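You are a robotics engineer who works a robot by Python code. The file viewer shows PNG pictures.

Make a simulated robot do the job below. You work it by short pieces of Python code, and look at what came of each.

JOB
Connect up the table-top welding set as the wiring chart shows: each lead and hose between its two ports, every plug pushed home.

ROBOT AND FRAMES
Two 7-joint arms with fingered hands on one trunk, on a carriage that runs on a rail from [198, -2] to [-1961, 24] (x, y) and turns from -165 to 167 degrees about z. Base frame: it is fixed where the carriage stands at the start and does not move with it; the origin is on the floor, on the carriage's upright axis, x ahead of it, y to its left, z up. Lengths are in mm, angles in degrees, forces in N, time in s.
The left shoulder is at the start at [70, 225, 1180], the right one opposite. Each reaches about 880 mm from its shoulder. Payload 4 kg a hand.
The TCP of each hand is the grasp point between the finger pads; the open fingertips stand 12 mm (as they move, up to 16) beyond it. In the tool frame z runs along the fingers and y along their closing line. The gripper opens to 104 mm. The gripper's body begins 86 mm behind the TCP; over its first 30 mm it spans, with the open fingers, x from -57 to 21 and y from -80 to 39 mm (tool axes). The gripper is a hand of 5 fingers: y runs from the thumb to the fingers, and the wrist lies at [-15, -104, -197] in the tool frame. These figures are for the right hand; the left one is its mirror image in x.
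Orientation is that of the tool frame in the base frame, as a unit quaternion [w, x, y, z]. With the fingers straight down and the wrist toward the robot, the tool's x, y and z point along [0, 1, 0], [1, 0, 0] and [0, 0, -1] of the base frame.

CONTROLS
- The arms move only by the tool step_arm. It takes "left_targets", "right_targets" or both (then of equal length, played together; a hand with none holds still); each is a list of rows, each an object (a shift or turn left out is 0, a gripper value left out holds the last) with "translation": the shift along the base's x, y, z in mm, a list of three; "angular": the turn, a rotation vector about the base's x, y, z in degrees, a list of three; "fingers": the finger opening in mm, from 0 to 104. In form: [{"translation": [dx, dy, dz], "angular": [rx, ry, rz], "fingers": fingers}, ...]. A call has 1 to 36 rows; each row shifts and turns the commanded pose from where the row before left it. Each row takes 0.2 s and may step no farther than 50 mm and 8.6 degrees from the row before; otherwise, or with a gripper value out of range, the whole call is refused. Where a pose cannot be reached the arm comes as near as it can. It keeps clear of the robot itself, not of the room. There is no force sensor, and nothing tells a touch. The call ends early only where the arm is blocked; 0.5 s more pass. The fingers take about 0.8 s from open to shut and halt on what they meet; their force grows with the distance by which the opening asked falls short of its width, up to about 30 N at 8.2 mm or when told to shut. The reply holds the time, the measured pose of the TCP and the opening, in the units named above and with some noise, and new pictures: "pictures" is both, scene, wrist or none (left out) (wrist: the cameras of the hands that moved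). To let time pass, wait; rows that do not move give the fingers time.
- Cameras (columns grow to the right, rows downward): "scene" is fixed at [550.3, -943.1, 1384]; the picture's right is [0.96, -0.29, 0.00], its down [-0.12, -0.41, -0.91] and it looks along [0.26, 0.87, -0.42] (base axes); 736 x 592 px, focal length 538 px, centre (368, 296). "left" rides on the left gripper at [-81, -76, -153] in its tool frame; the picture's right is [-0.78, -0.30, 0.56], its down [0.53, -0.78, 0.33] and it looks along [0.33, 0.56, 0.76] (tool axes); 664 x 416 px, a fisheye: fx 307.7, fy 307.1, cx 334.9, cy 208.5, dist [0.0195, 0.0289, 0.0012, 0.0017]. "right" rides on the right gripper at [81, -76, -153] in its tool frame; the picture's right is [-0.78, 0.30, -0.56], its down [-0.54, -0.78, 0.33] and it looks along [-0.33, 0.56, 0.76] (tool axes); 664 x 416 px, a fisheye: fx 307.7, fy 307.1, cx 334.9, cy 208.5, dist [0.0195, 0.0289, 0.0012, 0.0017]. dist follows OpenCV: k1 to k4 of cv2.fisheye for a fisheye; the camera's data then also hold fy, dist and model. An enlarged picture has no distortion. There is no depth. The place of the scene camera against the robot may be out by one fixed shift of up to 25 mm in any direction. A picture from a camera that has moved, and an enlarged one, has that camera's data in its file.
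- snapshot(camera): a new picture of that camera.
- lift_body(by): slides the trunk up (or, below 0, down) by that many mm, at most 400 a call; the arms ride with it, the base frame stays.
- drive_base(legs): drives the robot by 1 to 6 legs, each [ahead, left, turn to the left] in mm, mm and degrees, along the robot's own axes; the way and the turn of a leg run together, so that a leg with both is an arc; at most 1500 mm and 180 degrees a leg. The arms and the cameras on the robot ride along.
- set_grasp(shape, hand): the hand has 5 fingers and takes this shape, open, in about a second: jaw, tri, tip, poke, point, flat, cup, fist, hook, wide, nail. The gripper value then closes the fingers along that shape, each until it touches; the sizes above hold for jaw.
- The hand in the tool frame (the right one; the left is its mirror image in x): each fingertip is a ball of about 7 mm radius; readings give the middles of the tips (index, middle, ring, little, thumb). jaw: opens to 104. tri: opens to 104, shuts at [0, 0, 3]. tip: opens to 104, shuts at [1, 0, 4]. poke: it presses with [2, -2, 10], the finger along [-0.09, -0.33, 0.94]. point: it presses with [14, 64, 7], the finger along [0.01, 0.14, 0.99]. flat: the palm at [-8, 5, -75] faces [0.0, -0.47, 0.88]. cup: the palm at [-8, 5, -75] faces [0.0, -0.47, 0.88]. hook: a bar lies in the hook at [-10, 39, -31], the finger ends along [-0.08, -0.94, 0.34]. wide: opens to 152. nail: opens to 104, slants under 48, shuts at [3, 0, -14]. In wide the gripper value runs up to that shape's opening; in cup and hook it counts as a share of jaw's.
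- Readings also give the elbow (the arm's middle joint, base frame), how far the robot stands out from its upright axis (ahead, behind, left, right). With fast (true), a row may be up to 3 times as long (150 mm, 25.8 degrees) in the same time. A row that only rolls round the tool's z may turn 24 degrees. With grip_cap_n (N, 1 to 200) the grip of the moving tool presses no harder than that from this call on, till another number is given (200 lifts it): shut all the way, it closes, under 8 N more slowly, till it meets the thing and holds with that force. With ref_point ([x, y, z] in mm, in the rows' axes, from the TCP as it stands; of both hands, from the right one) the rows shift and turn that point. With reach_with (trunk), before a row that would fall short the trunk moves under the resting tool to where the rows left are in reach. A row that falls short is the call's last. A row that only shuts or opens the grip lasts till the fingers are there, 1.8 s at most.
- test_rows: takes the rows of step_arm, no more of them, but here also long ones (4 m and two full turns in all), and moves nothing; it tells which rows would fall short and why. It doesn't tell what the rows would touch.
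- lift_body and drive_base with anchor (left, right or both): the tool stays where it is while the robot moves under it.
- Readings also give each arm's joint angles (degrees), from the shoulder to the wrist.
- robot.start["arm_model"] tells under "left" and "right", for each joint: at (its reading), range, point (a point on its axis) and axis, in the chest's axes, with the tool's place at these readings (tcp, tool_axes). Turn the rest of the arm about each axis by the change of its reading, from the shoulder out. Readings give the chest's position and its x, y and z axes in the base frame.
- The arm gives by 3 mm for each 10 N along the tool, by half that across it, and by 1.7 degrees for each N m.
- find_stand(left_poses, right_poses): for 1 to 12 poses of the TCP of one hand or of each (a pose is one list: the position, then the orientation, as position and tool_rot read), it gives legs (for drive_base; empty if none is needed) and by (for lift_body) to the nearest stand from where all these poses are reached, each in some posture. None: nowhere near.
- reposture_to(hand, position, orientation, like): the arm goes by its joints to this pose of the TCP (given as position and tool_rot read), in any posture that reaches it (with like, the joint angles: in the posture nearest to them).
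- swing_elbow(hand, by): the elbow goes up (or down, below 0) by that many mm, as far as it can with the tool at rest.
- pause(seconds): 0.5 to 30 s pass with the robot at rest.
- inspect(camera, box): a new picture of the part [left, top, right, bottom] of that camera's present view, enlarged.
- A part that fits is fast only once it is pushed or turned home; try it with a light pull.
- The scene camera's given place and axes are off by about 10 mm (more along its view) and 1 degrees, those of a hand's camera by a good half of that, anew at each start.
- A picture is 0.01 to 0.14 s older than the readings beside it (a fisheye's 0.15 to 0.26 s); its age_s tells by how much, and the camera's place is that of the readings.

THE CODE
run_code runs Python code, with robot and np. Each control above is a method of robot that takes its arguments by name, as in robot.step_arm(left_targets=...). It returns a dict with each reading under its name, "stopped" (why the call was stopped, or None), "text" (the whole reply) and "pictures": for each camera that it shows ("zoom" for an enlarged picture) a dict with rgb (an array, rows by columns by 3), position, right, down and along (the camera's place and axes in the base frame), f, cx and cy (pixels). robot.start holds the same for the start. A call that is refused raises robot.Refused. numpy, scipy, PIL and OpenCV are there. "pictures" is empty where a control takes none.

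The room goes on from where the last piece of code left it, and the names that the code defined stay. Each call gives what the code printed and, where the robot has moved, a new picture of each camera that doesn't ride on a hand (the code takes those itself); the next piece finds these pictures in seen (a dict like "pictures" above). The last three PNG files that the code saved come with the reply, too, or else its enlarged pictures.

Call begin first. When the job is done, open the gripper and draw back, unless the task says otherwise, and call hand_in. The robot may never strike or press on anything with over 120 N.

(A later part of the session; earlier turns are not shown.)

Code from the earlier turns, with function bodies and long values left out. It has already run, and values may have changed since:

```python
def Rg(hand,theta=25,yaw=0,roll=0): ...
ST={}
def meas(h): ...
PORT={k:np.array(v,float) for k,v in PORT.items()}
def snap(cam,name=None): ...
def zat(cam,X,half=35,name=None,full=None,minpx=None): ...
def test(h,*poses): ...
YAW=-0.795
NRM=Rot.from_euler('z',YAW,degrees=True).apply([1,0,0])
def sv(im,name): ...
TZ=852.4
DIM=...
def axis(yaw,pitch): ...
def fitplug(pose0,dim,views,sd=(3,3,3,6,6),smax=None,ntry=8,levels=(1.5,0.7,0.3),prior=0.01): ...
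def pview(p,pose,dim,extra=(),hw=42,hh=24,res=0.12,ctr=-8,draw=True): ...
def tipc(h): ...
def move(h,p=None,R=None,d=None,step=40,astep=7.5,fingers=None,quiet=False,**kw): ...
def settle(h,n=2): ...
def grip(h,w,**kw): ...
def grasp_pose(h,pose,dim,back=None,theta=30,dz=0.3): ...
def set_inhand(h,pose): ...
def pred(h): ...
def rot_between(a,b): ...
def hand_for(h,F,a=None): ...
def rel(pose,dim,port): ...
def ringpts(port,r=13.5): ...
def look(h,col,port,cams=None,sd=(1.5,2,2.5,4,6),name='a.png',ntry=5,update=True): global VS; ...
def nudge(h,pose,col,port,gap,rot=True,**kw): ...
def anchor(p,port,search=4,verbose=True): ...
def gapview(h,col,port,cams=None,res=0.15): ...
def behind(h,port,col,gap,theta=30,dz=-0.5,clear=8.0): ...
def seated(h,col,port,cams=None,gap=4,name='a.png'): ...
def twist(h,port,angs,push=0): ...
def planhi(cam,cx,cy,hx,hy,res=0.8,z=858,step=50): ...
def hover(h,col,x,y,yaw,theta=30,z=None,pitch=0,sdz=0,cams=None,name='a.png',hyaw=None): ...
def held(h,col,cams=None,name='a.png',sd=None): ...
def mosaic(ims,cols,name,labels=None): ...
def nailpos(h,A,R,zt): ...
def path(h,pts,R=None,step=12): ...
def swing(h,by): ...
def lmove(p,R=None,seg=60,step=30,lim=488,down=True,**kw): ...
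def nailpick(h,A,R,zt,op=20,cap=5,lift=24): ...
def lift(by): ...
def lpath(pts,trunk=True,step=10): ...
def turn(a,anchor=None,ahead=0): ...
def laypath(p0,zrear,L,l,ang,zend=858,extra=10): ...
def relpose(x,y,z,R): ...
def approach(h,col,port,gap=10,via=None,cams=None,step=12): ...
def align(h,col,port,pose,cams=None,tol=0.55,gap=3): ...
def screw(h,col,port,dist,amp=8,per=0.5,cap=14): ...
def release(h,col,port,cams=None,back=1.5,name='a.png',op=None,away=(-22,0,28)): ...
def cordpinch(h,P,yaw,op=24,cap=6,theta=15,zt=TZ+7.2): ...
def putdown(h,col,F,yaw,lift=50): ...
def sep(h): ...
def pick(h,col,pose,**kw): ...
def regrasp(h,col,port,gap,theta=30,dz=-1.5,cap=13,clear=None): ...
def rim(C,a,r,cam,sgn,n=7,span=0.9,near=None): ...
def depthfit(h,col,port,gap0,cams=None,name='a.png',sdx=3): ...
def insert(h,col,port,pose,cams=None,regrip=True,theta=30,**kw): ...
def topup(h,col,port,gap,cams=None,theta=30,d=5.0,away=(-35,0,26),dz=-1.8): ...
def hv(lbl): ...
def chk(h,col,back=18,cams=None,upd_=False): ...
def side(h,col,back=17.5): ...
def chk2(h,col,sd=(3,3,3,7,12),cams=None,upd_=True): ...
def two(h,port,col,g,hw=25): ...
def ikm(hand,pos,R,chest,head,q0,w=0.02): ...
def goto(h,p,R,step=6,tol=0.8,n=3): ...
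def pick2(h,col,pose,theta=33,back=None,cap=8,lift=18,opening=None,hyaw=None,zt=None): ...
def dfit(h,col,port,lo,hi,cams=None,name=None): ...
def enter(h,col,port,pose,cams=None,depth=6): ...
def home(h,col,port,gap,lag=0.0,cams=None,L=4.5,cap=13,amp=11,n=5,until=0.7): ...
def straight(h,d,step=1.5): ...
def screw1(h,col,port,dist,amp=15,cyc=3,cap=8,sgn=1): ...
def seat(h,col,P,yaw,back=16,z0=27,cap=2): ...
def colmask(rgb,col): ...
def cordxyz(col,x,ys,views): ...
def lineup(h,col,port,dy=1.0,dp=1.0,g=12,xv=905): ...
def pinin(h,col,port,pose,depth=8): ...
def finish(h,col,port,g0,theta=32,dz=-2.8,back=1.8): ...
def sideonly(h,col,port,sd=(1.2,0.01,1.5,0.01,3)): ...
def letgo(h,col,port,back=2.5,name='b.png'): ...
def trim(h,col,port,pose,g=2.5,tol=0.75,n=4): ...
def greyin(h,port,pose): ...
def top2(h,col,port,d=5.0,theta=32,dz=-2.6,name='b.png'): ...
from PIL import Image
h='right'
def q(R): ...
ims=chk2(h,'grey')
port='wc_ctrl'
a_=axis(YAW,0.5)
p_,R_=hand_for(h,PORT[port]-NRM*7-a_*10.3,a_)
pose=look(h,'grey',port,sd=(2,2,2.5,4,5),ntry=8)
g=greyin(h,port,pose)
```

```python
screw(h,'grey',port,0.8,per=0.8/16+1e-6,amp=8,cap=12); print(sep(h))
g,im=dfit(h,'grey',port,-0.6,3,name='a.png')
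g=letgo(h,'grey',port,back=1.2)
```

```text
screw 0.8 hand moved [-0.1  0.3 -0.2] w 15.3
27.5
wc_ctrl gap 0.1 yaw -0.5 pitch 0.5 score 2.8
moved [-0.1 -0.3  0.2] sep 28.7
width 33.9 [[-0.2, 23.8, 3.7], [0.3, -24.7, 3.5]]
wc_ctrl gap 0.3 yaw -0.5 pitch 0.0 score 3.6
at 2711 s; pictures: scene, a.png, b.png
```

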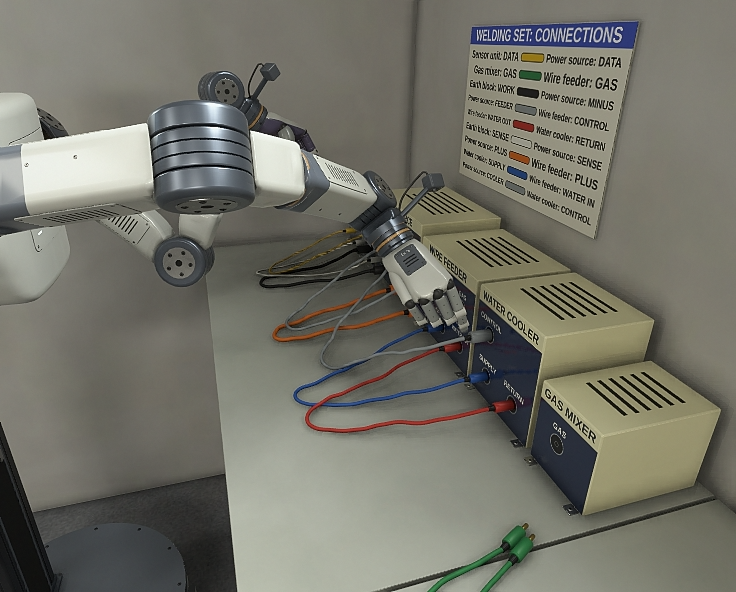

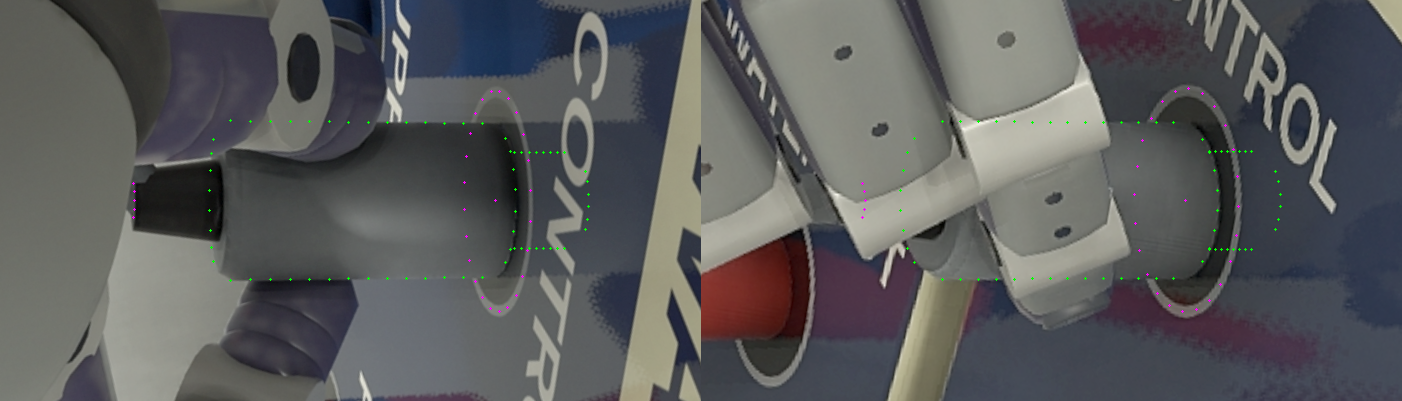

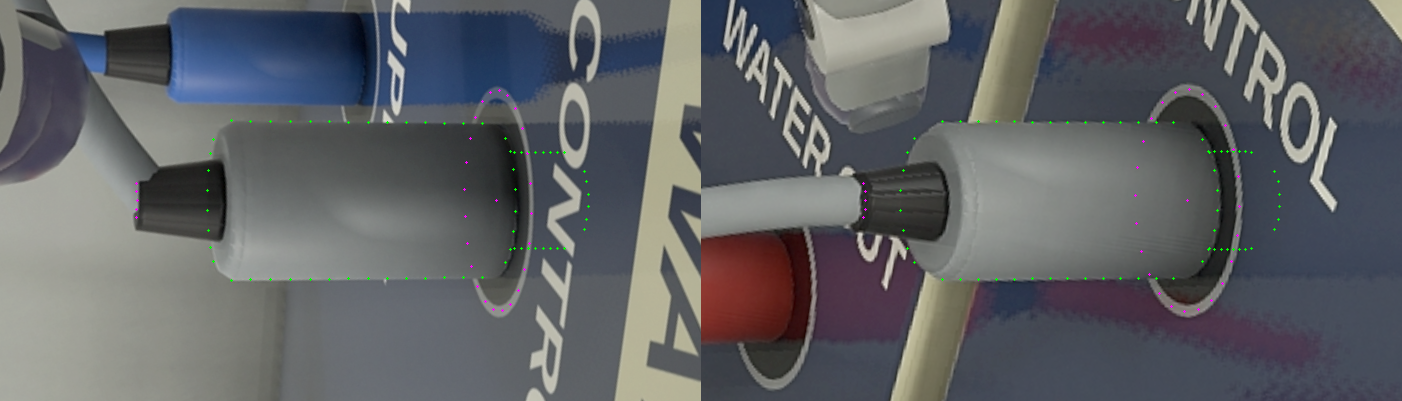

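```python
move(h,[860,-300,1020],Rg(h,30,0),step=20,quiet=True)
print(test(h,([790,-540,960],Rg(h,30,10)),([860,-550,862],Rg(h,33,22))))
move(h,[790,-530,960],Rg(h,30,10),step=25,quiet=True); settle(h); print(ST['right_joint angles'],ST['right_elbow'])
im=planhi(h,840,-550,90,90,res=0.22,z=859,step=20); sv(im,'a.png')
im=planhi('scene',740,-520,220,220,res=0.55,z=857,step=50); sv(im,'b.png')
```

```text
every row is in reach
[104.0, 66.3, -124.7, 95.0, -136.8, 60.5, -43.5] [380.2, -542.4, 1241.8]
at 2716 s; pictures: scene, a.png, b.png
```

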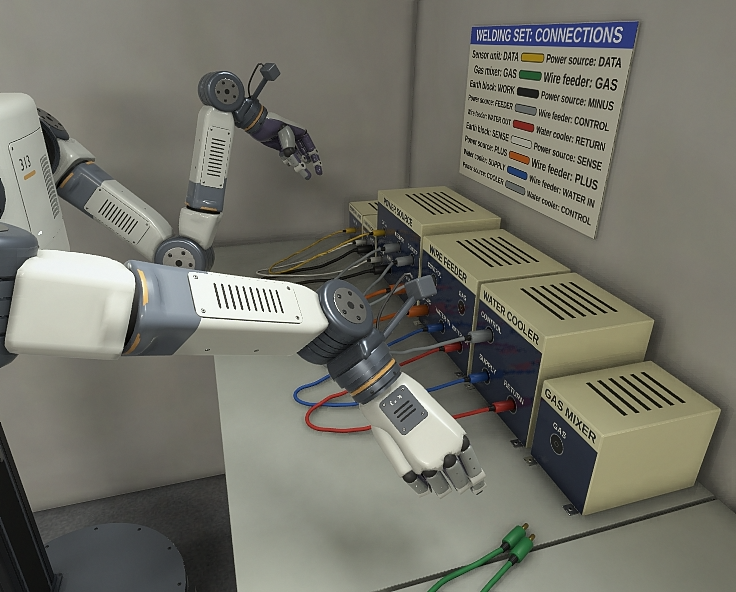

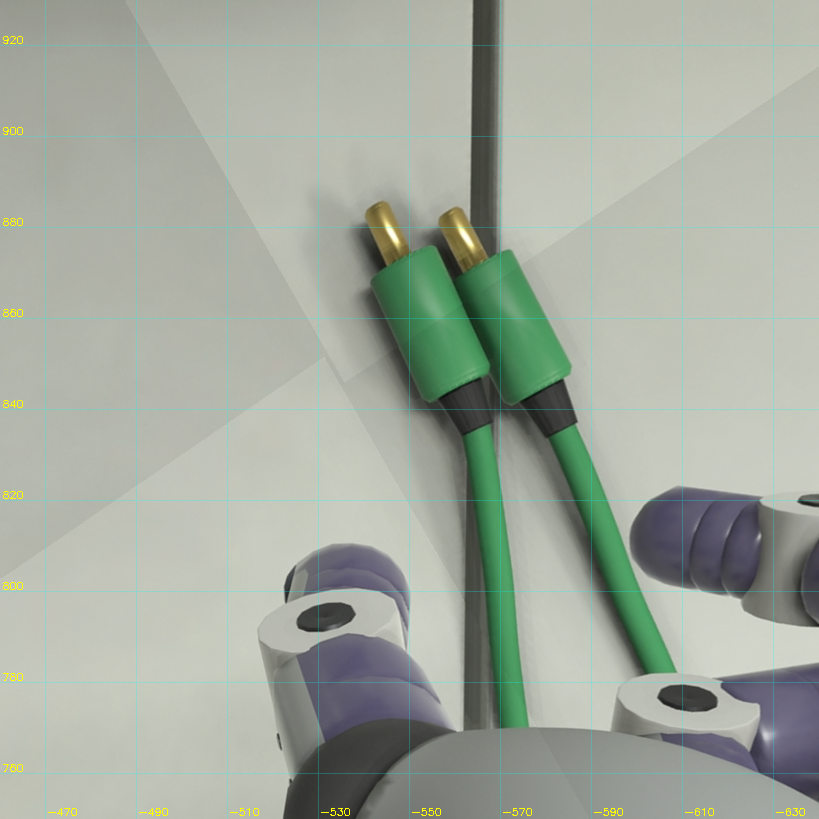

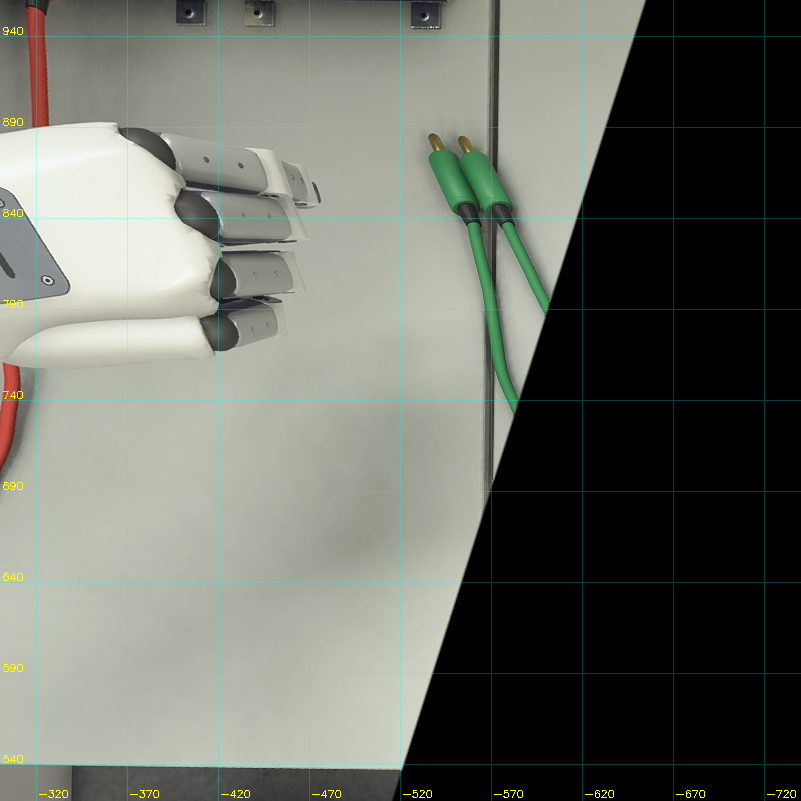

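```python
move(h,[700,-480,1040],Rg(h,10,-10),step=25,quiet=True); settle(h); print(ST['right_joint angles'],ST['right_elbow'])
Image.fromarray(snap(h)['rgb']).resize((1328,832)).save('b.png')
move(h,[690,-690,1060],Rg(h,5,0),step=25,quiet=True); settle(h); print(ST['right_joint angles'],ST['right_elbow'])
im=planhi(h,740,-600,220,200,res=0.5,z=857,step=50); sv(im,'a.png')
```

```text
[114.7, 61.8, -119.3, 103.2, -112.7, 100.6, -42.4] [397.6, -532.7, 1280.5]
[118.4, 73.2, -121.2, 76.9, -118.6, 83.4, -87.4] [337.1, -555.9, 1265.6]
at 2722 s; pictures: scene, b.png, a.png
```

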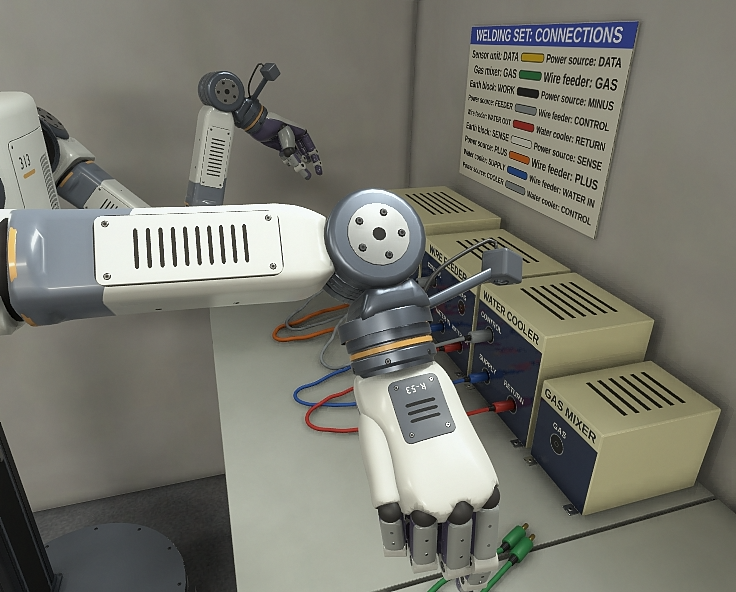

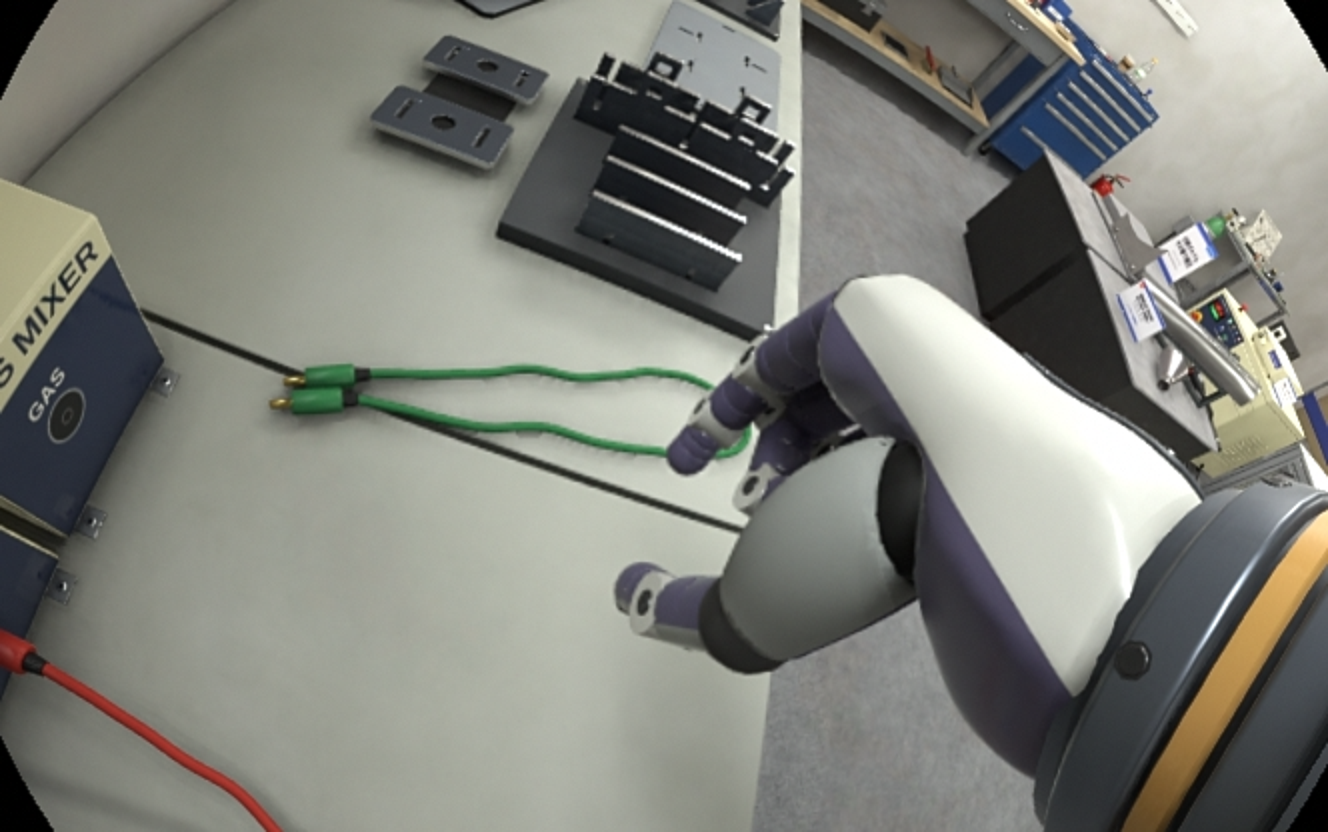

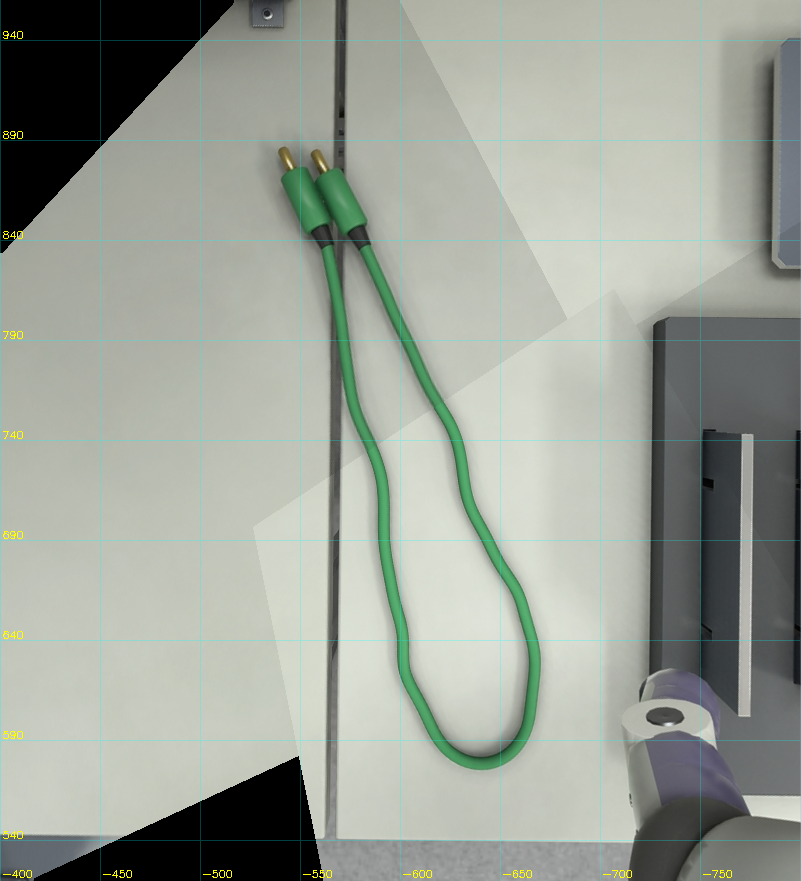

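```python
move(h,[790,-540,960],Rg(h,25,10),step=25,fingers=30,quiet=True)
R=Rg(h,20,12); lh=np.array([-np.sin(np.radians(12)),np.cos(np.radians(12)),0])
Ti=np.array([812,-580.0,TZ+6.6]); G=Ti+lh*22.5; pg=G-R.apply([0,0,3.2])
move(h,pg+[0,0,30],R,quiet=True); goto(h,pg+[0,0,12],R,step=8)
im1=planhi(h,840,-560,60,60,res=0.2,z=858,step=20)
move(h,d=[0,0,-12],step=3,quiet=True); print(settle(h)[0]-pg)
im2=planhi(h,840,-560,60,60,res=0.2,z=858,step=20); mosaic([np.array(im1),np.array(im2)],2,'a.png')
```

```text
[-0.5 -0.3  0.2]
at 2735 s; pictures: scene, a.png
```

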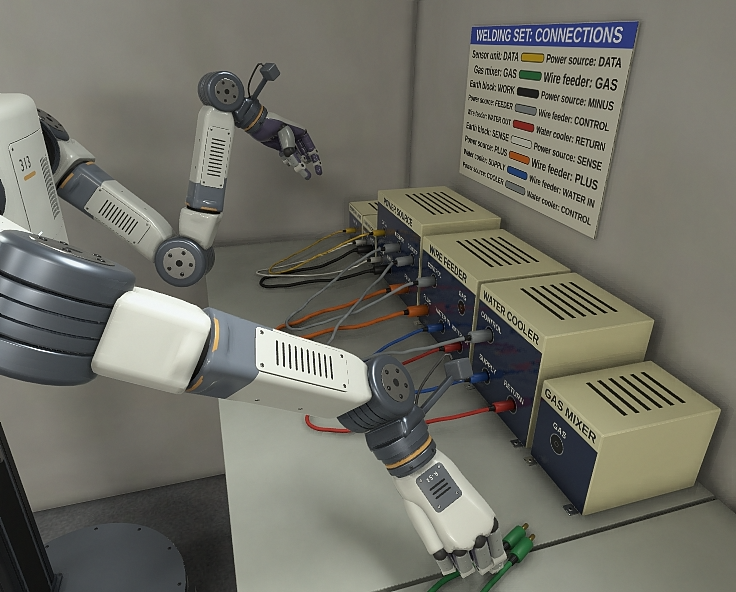

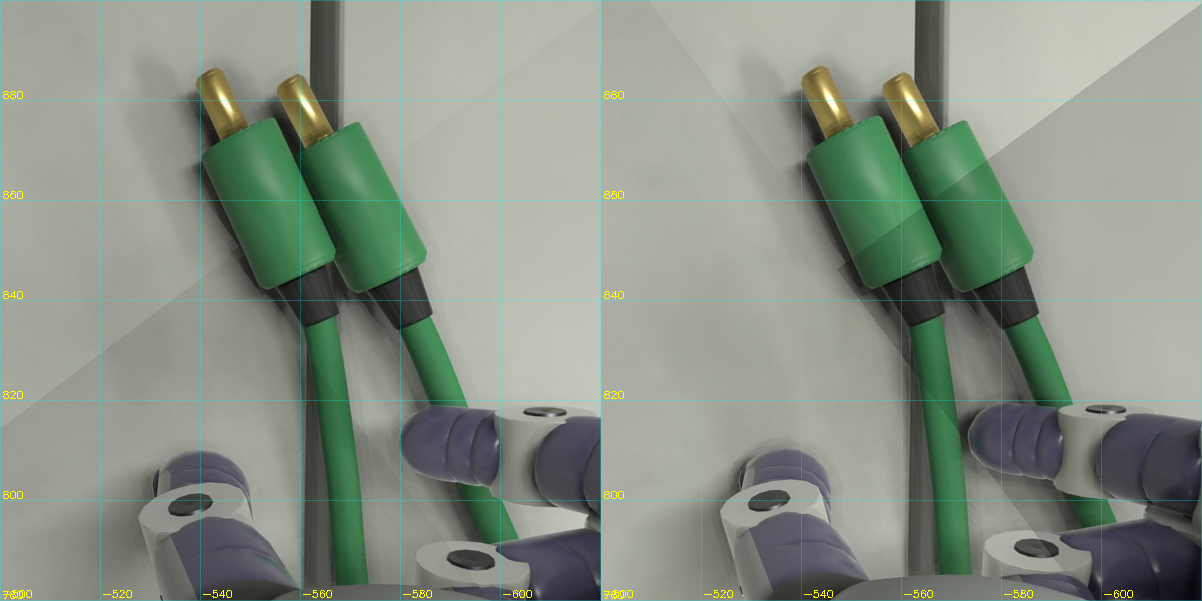

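```python
straight(h,[8,22,0],3); im1=planhi(h,840,-540,60,60,res=0.2,z=858,step=20)
straight(h,[0,28,0],4); 
move(h,d=[0,0,20],step=8,quiet=True); move(h,d=[-30,0,45],quiet=True); settle(h)
im2=planhi(h,840,-540,60,60,res=0.2,z=858,step=20); mosaic([np.array(im1),np.array(im2)],2,'a.png')
```

```text
moved [ 7.4 23.   0.7] sep 44.9
moved [-0.4 27.2  0.1] sep 44.9
at 2744 s; pictures: scene, a.png
```

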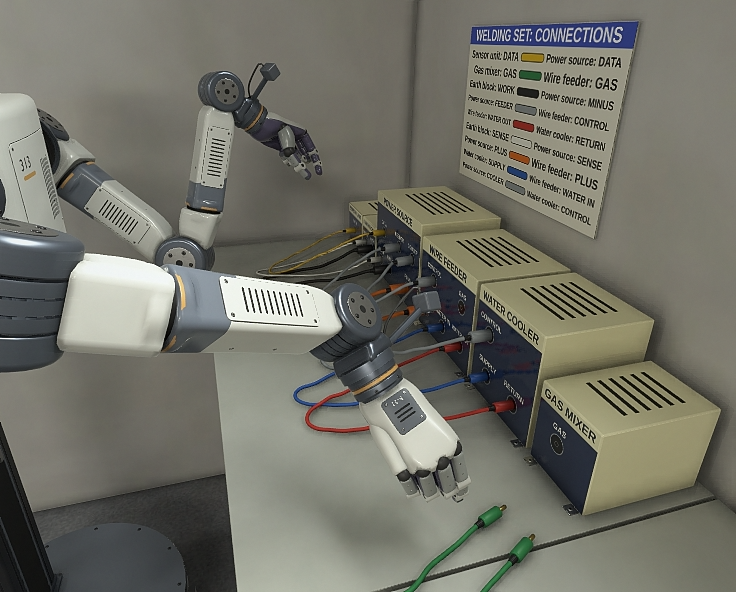

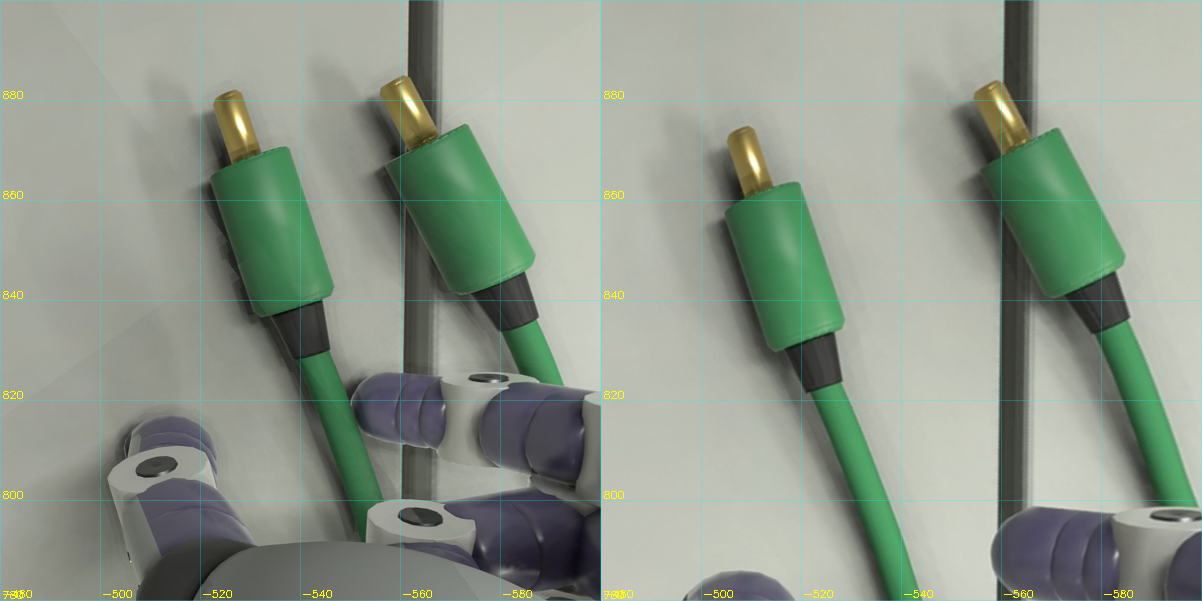

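```python
pose=hover(h,'green',862,-512,17,theta=33)
```

```text
green [ 859.7 -512.   859.9   18.3    0. ] score 1.38
at 2746 s; pictures: scene, a.png
```

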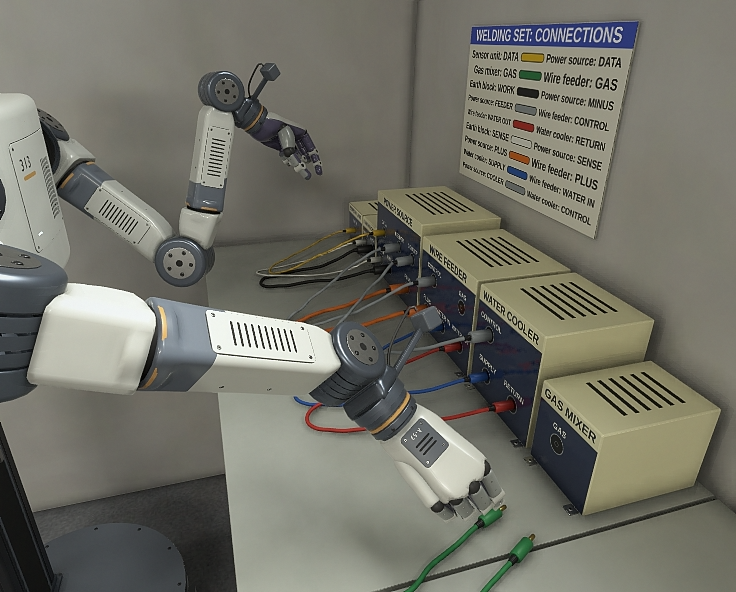

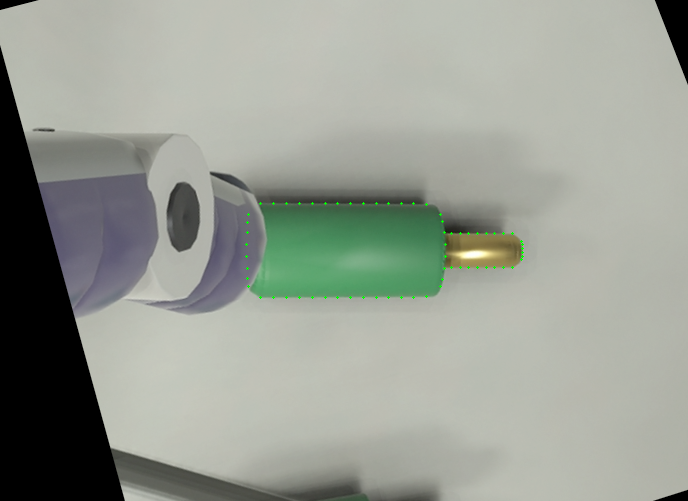

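```python
ok=pick2(h,'green',pose,theta=33,back=15,cap=6,opening=24,lift=3)
if ok:
    p_,R_=hand_for(h,[885,-428,TZ+9.5],axis(26,0)); print(test(h,(p_,R_))); move(h,p_,R_,step=6,astep=3,quiet=True); print(sep(h))
    ims=chk2(h,'green'); mosaic(ims,2,'b.png')
```

```text
at grasp, err [-0.8 -0.1  0.9]
width 17.9 [[1.0, 12.2, 3.5], [1.6, -12.1, 1.9]]
width 18.1 [[1.0, 12.2, 3.5], [1.6, -12.1, 1.9]]
lifted; sep 24.5 True
every row is in reach
24.6
fit [ 887.2 -425.8  861.1   37.3   16.6] moved in hand [ 1.9  3.2 -1.4 11.2 16.7] sep 24.6 0.79
at 2761 s; pictures: scene, b.png
```

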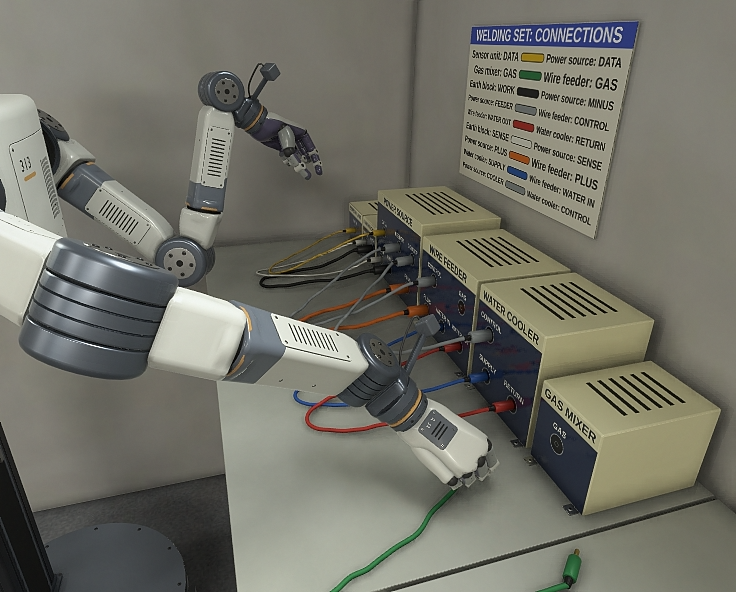

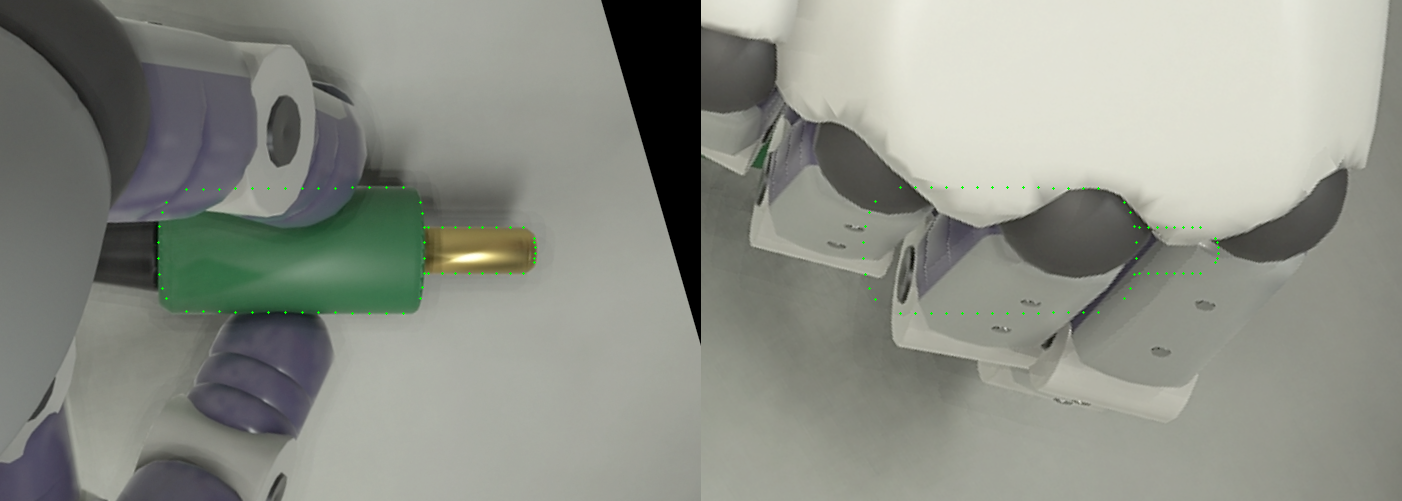

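```python
straight(h,[0,0,-1.5]); grip(h,27); move(h,d=[0,0,30],step=10,quiet=True)
move(h,[740,-620,1040],Rg(h,8,0),step=25,quiet=True); settle(h)
im=planhi(h,760,-540,200,200,res=0.45,z=857,step=50); sv(im,'a.png')
```

```text
moved [-0.4  0.4 -2.1] sep 24.6
width 27.3 [[-0.4, 20.5, 3.6], [0.5, -21.0, 2.7]]
at 2769 s; pictures: scene, a.png
```

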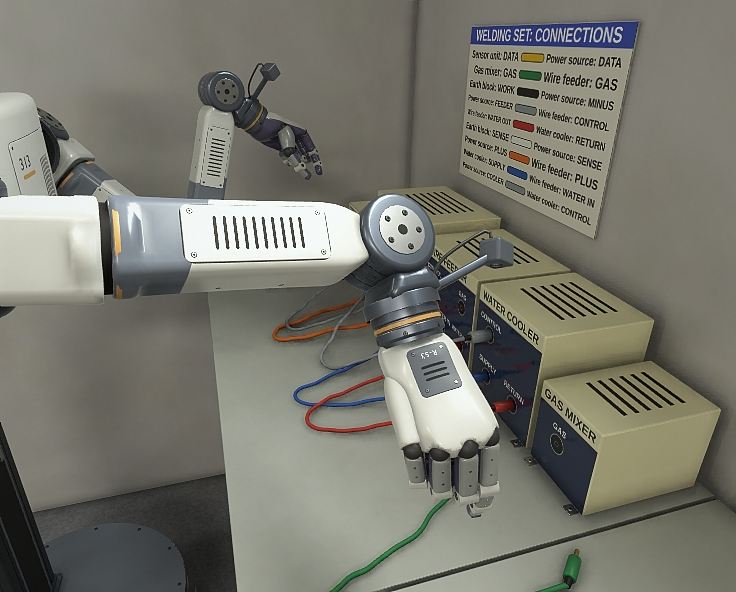

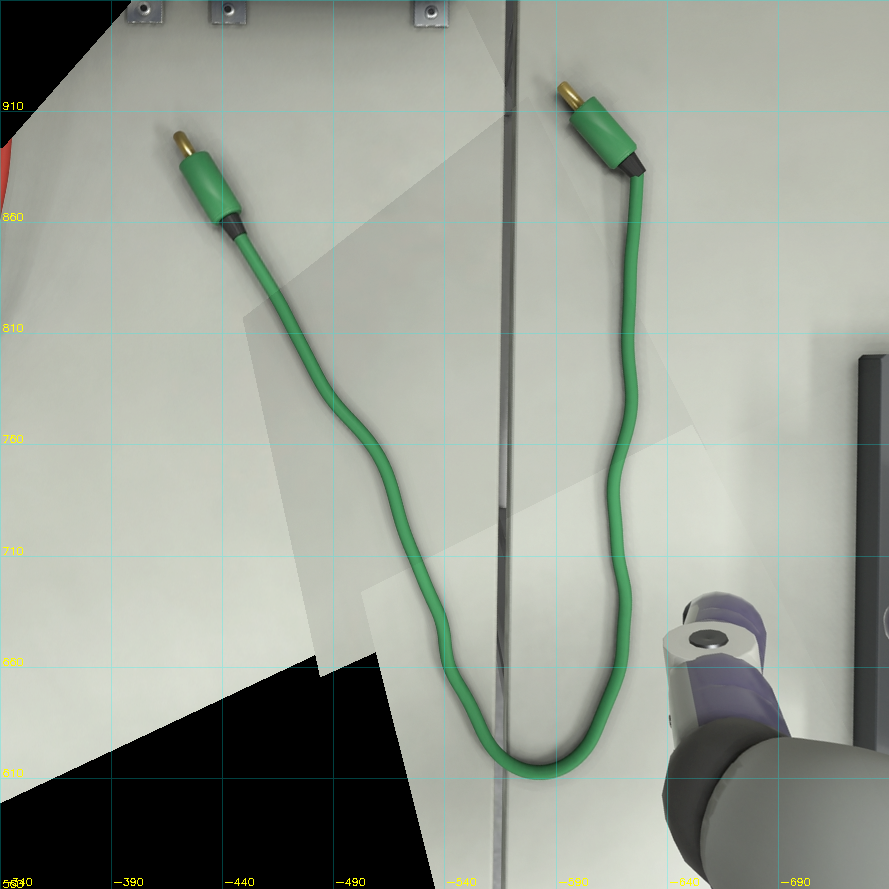

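```python
print(test(h,([880,-630,930],Rg(h,33,38)),([900,-612,862],Rg(h,33,38))))
pose=hover(h,'green',912,-602,40,theta=33); print(ST['right_joint angles'],ST['right_elbow'])
```

```text
every row is in reach
green [ 909.4 -599.6  859.9   41.2    0. ] score 1.38
[79.7, 56.6, -101.8, 43.0, -72.1, 24.5, -141.4] [433.2, -515.3, 1176.7]
at 2772 s; pictures: scene, a.png
```

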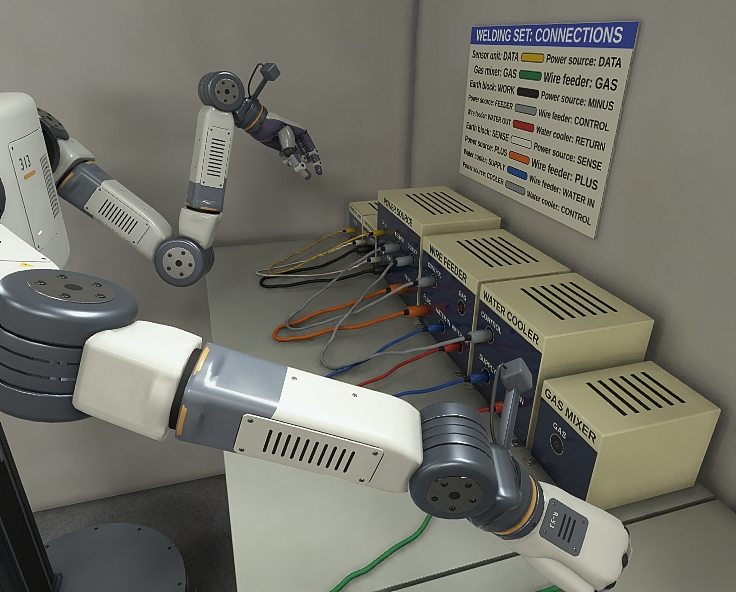

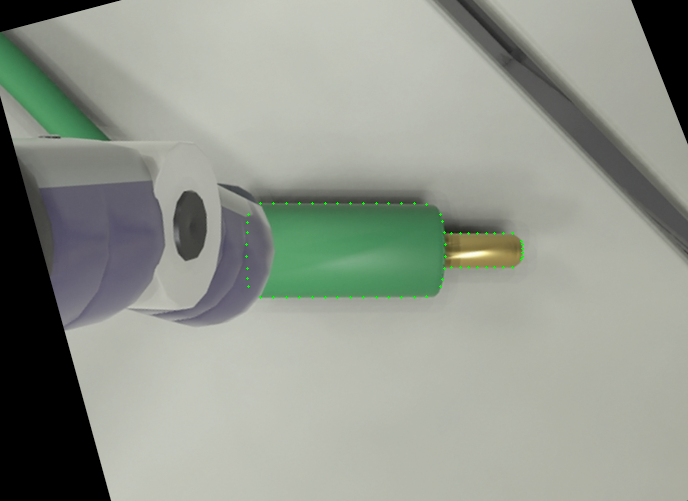

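```python
ok=pick2(h,'green',pose,theta=33,back=16,cap=6,opening=24,lift=4); print(ST['right_joint angles'])
if ok:
    R_=Rg(h,33,2); p1=np.array([835,-520,TZ+15])-R_.apply([0,0,3.2]); print(test(h,(p1,R_)))
    move(h,p1,R_,step=6,astep=2.5,quiet=True); print(sep(h),ST['right_joint angles'])
    ims=chk2(h,'green'); mosaic(ims,2,'b.png')
    im=planhi(h,850,-490,70,70,res=0.2,z=857,step=20); sv(im,'a.png')
```

```text
at grasp, err [0.4 0.3 1.9]
width 19.4 [[-0.2, 16.2, 4.1], [0.1, -16.6, 3.2]]
width 8.6 [[1.2, 11.5, 4.2], [0.4, -13.3, 3.5]]
lifted; sep 25.8 True
[69.6, 47.8, -92.5, 30.4, -64.0, 22.3, -155.0]
every row is in reach
25.8 [84.1, 54.3, -115.2, 79.4, -143.9, 59.2, -28.2]
fit [ 852.2 -519.5  870.6    4.2    0.4] moved in hand [-0.4  2.9  0.4  2.2  0.6] sep 25.8 0.9
at 2794 s; pictures: scene, b.png, a.png
```

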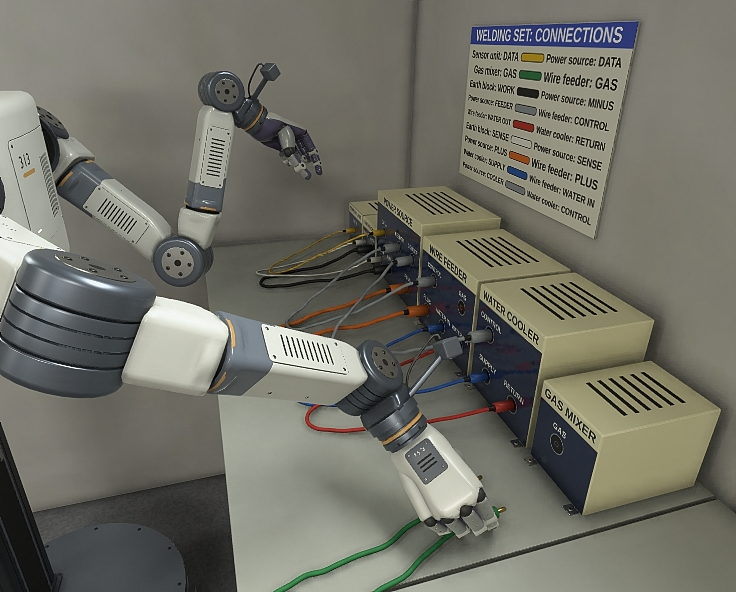

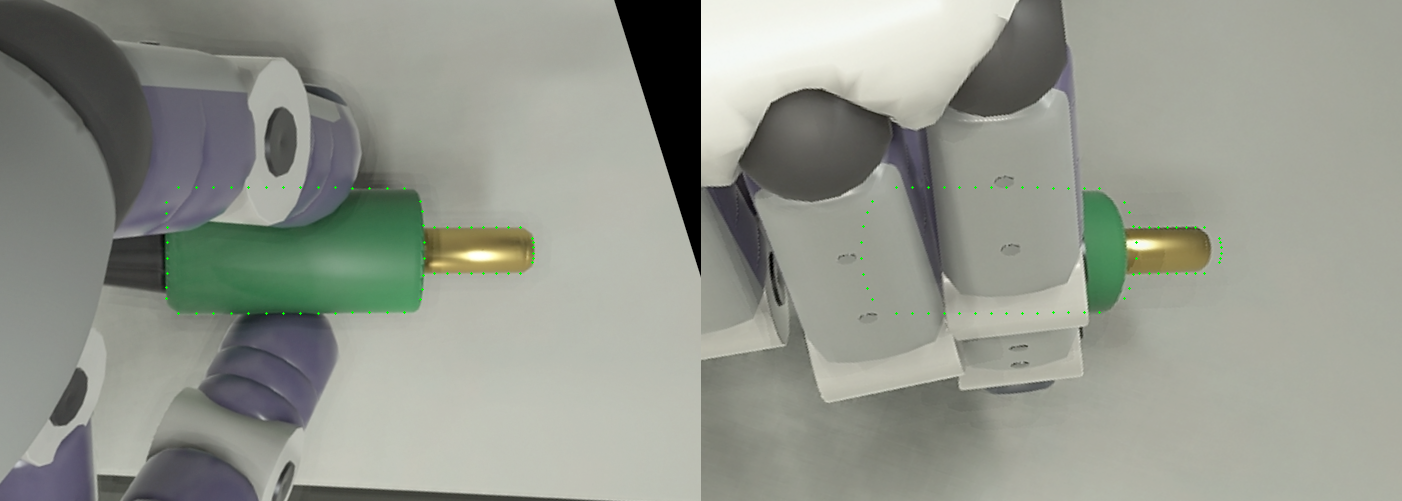

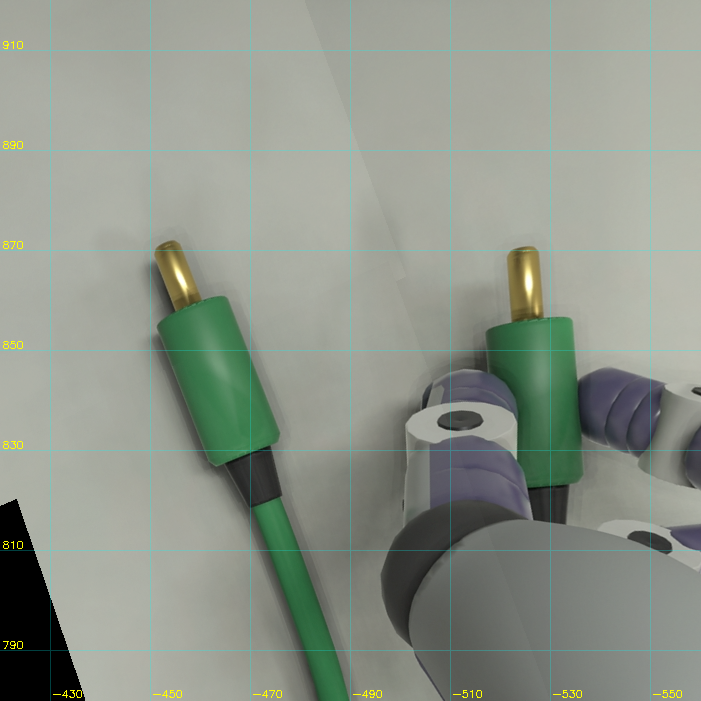

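```python
vs=[zat(h,[846,-462,860],45)]
g1,s=fitplug(np.array([857,-458,TZ+7.5,20,0.]),DIM['green'],vs,sd=(2,2,0,4,0),ntry=6,levels=(1.5,0.7,0.3)); print(g1,s)
sv(pview(vs[0],g1,DIM['green'],hw=45,hh=30,res=0.13,ctr=-15),'a.png') if False else mosaic([pview(vs[0],g1,DIM['green'],hw=45,hh=30,res=0.13,ctr=-15)],1,'a.png')
print(tipc(h), pred(h), meas(h)[0])
```

```text
[ 857.2 -457.9  859.9   21.4    0. ] 1.4942715035479508
[[ 838.2 -533.9  868.8]
 [ 835.3 -508.2  869.3]] [ 852.2 -519.5  870.6    4.2    0.4] [ 834.4 -522.1  871.5]
at 2794 s; pictures: a.png
```

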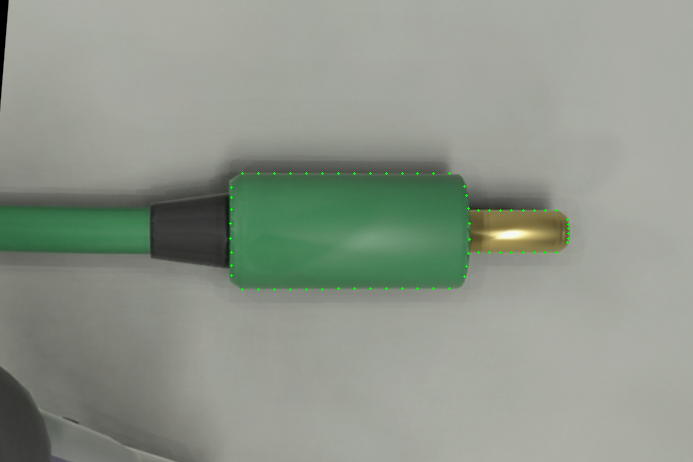

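```python
C1=g1[:3]-axis(g1[3],0)*15; a2=axis(3,0)
straight(h,[0,0,11],3)
p_,R_=hand_for(h,np.r_[(C1+a2*15.5)[:2],TZ+28.5],a2); move(h,p_,R_,step=5,astep=2,quiet=True); settle(h,3); print(sep(h),pred(h),tipc(h))
v=zat(h,[846,-462,868],45); mosaic([pview(v,g1,DIM['green'],hw=40,hh=30,res=0.12,ctr=-12),pview(v,pred(h),DIM['green'],hw=40,hh=30,res=0.12,ctr=-12)],2,'a.png')
```

```text
moved [-0.5  0.8 11.6] sep 25.8
25.8 [ 858.8 -461.6  879.6    3.1    0. ] [[ 844.5 -475.8  877.9]
 [ 842.  -450.   878.5]]
at 2800 s; pictures: scene, a.png
```

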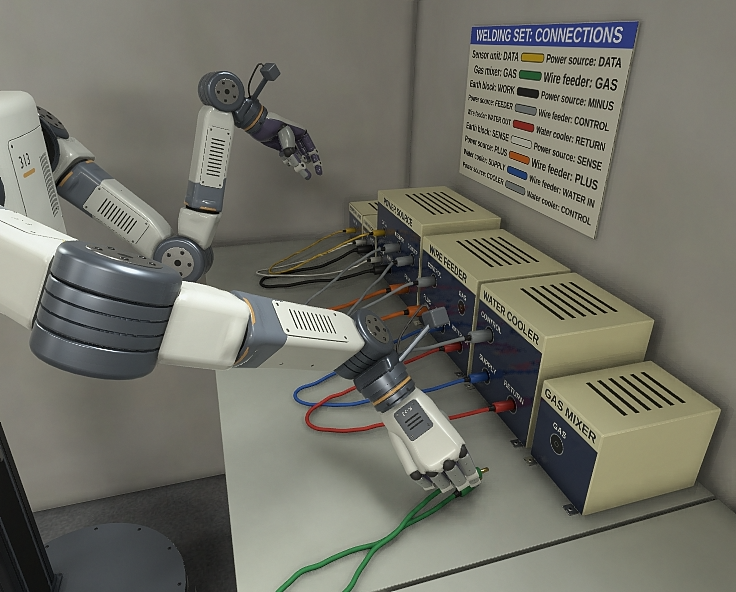

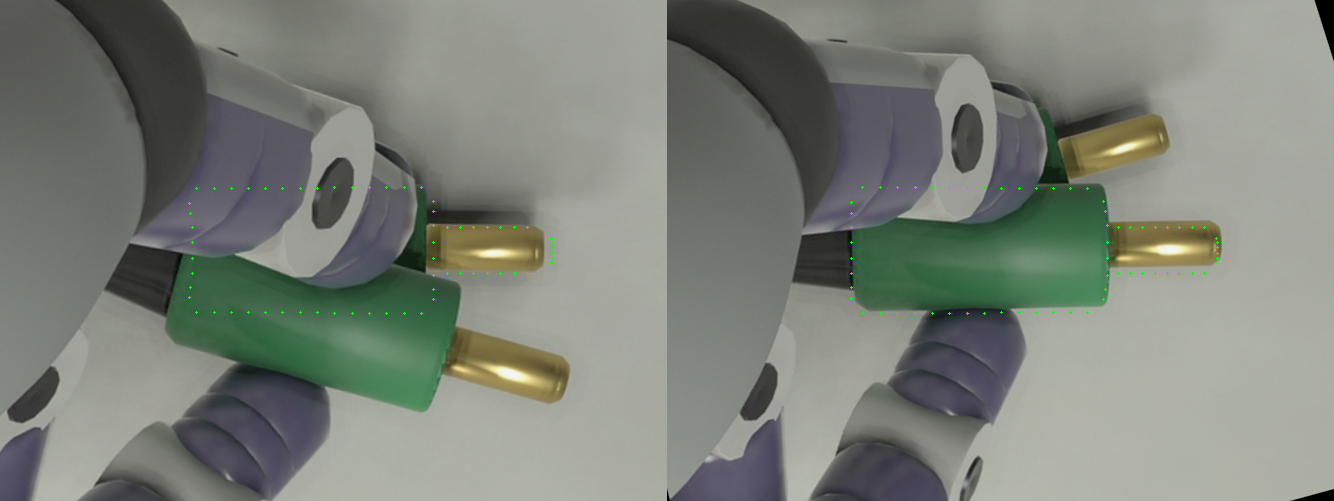

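```python
straight(h,[0,-0.3,-4.0],1.5); print(pred(h))
grip(h,0,grip_cap_n=1.5); straight(h,[0,0,-5.5],1.0); print(tipc(h))
v=zat(h,[846,-462,868],45); im1=pview(v,g1,DIM['green'],hw=40,hh=30,res=0.12,ctr=-12)
v=zat('scene',[846,-462,868],35); im2=pview(v,g1,DIM['green'],hw=40,hh=30,res=0.12,ctr=-12)
mosaic([im1,im2],2,'a.png')
```

```text
moved [-0.1  0.5 -1.4] sep 25.8
[ 858.7 -461.2  878.3    3.1    0. ]
width 9.2 [[1.4, 11.9, 4.1], [-0.1, -13.9, 2.6]]
moved [ 0.5 -1.6 -4.8] sep 25.7
[[ 844.9 -477.   871.7]
 [ 843.7 -451.3  872.8]]
at 2805 s; pictures: scene, a.png
```

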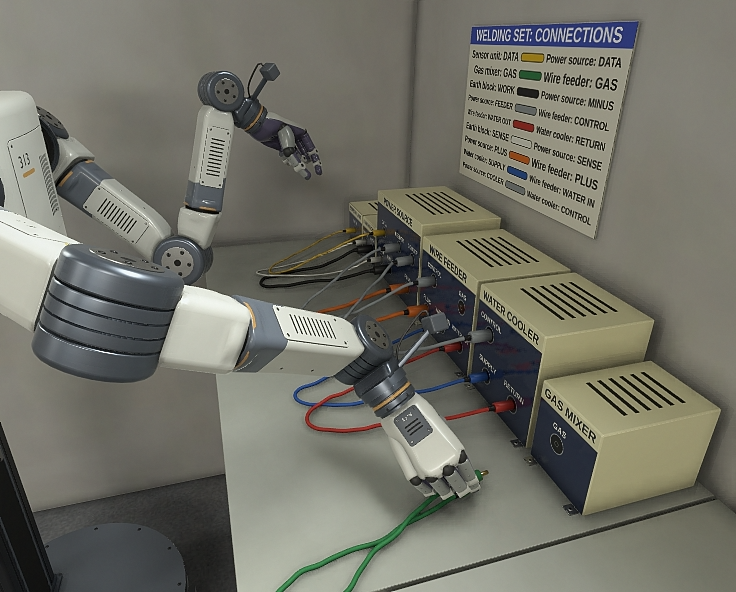

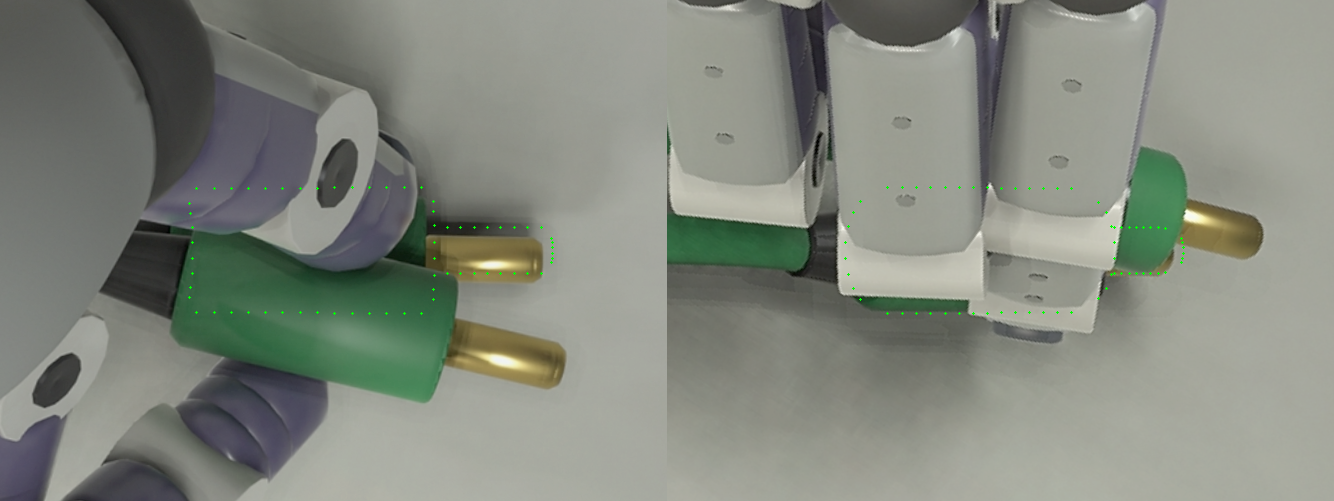

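```python
straight(h,[0,0.5,-2.6],0.9); print(tipc(h))
grip(h,0,grip_cap_n=7); settle(h); print(sep(h),tipc(h))
set_inhand(h,np.r_[pred(h)[:2],TZ+22.5,pred(h)[3]+2,0])
straight(h,[0,0,16],3)
move(h,d=[8,-22,4],step=5,quiet=True)
ims=chk2(h,'green'); mosaic(ims,2,'a.png'); print(tipc(h))
```

```text
moved [-0.8  1.8 -4.2] sep 23.7
[[ 844.1 -475.3  867.5]
 [ 841.8 -451.6  868. ]]
width 9.8 [[1.4, 11.0, 4.0], [0.0, -11.8, 2.8]]
22.8 [[ 844.  -474.4  867.5]
 [ 841.9 -451.6  867.9]]
moved [ 1.8 -0.4 15.6] sep 23.7
fit [ 866.6 -483.4  897.3    8.8    7.8] moved in hand [ 0.1 -1.1  2.9  3.7  7.8] sep 23.7 1.21
[[ 852.1 -495.5  887. ]
 [ 850.6 -471.9  888.2]]
at 2813 s; pictures: scene, a.png
```

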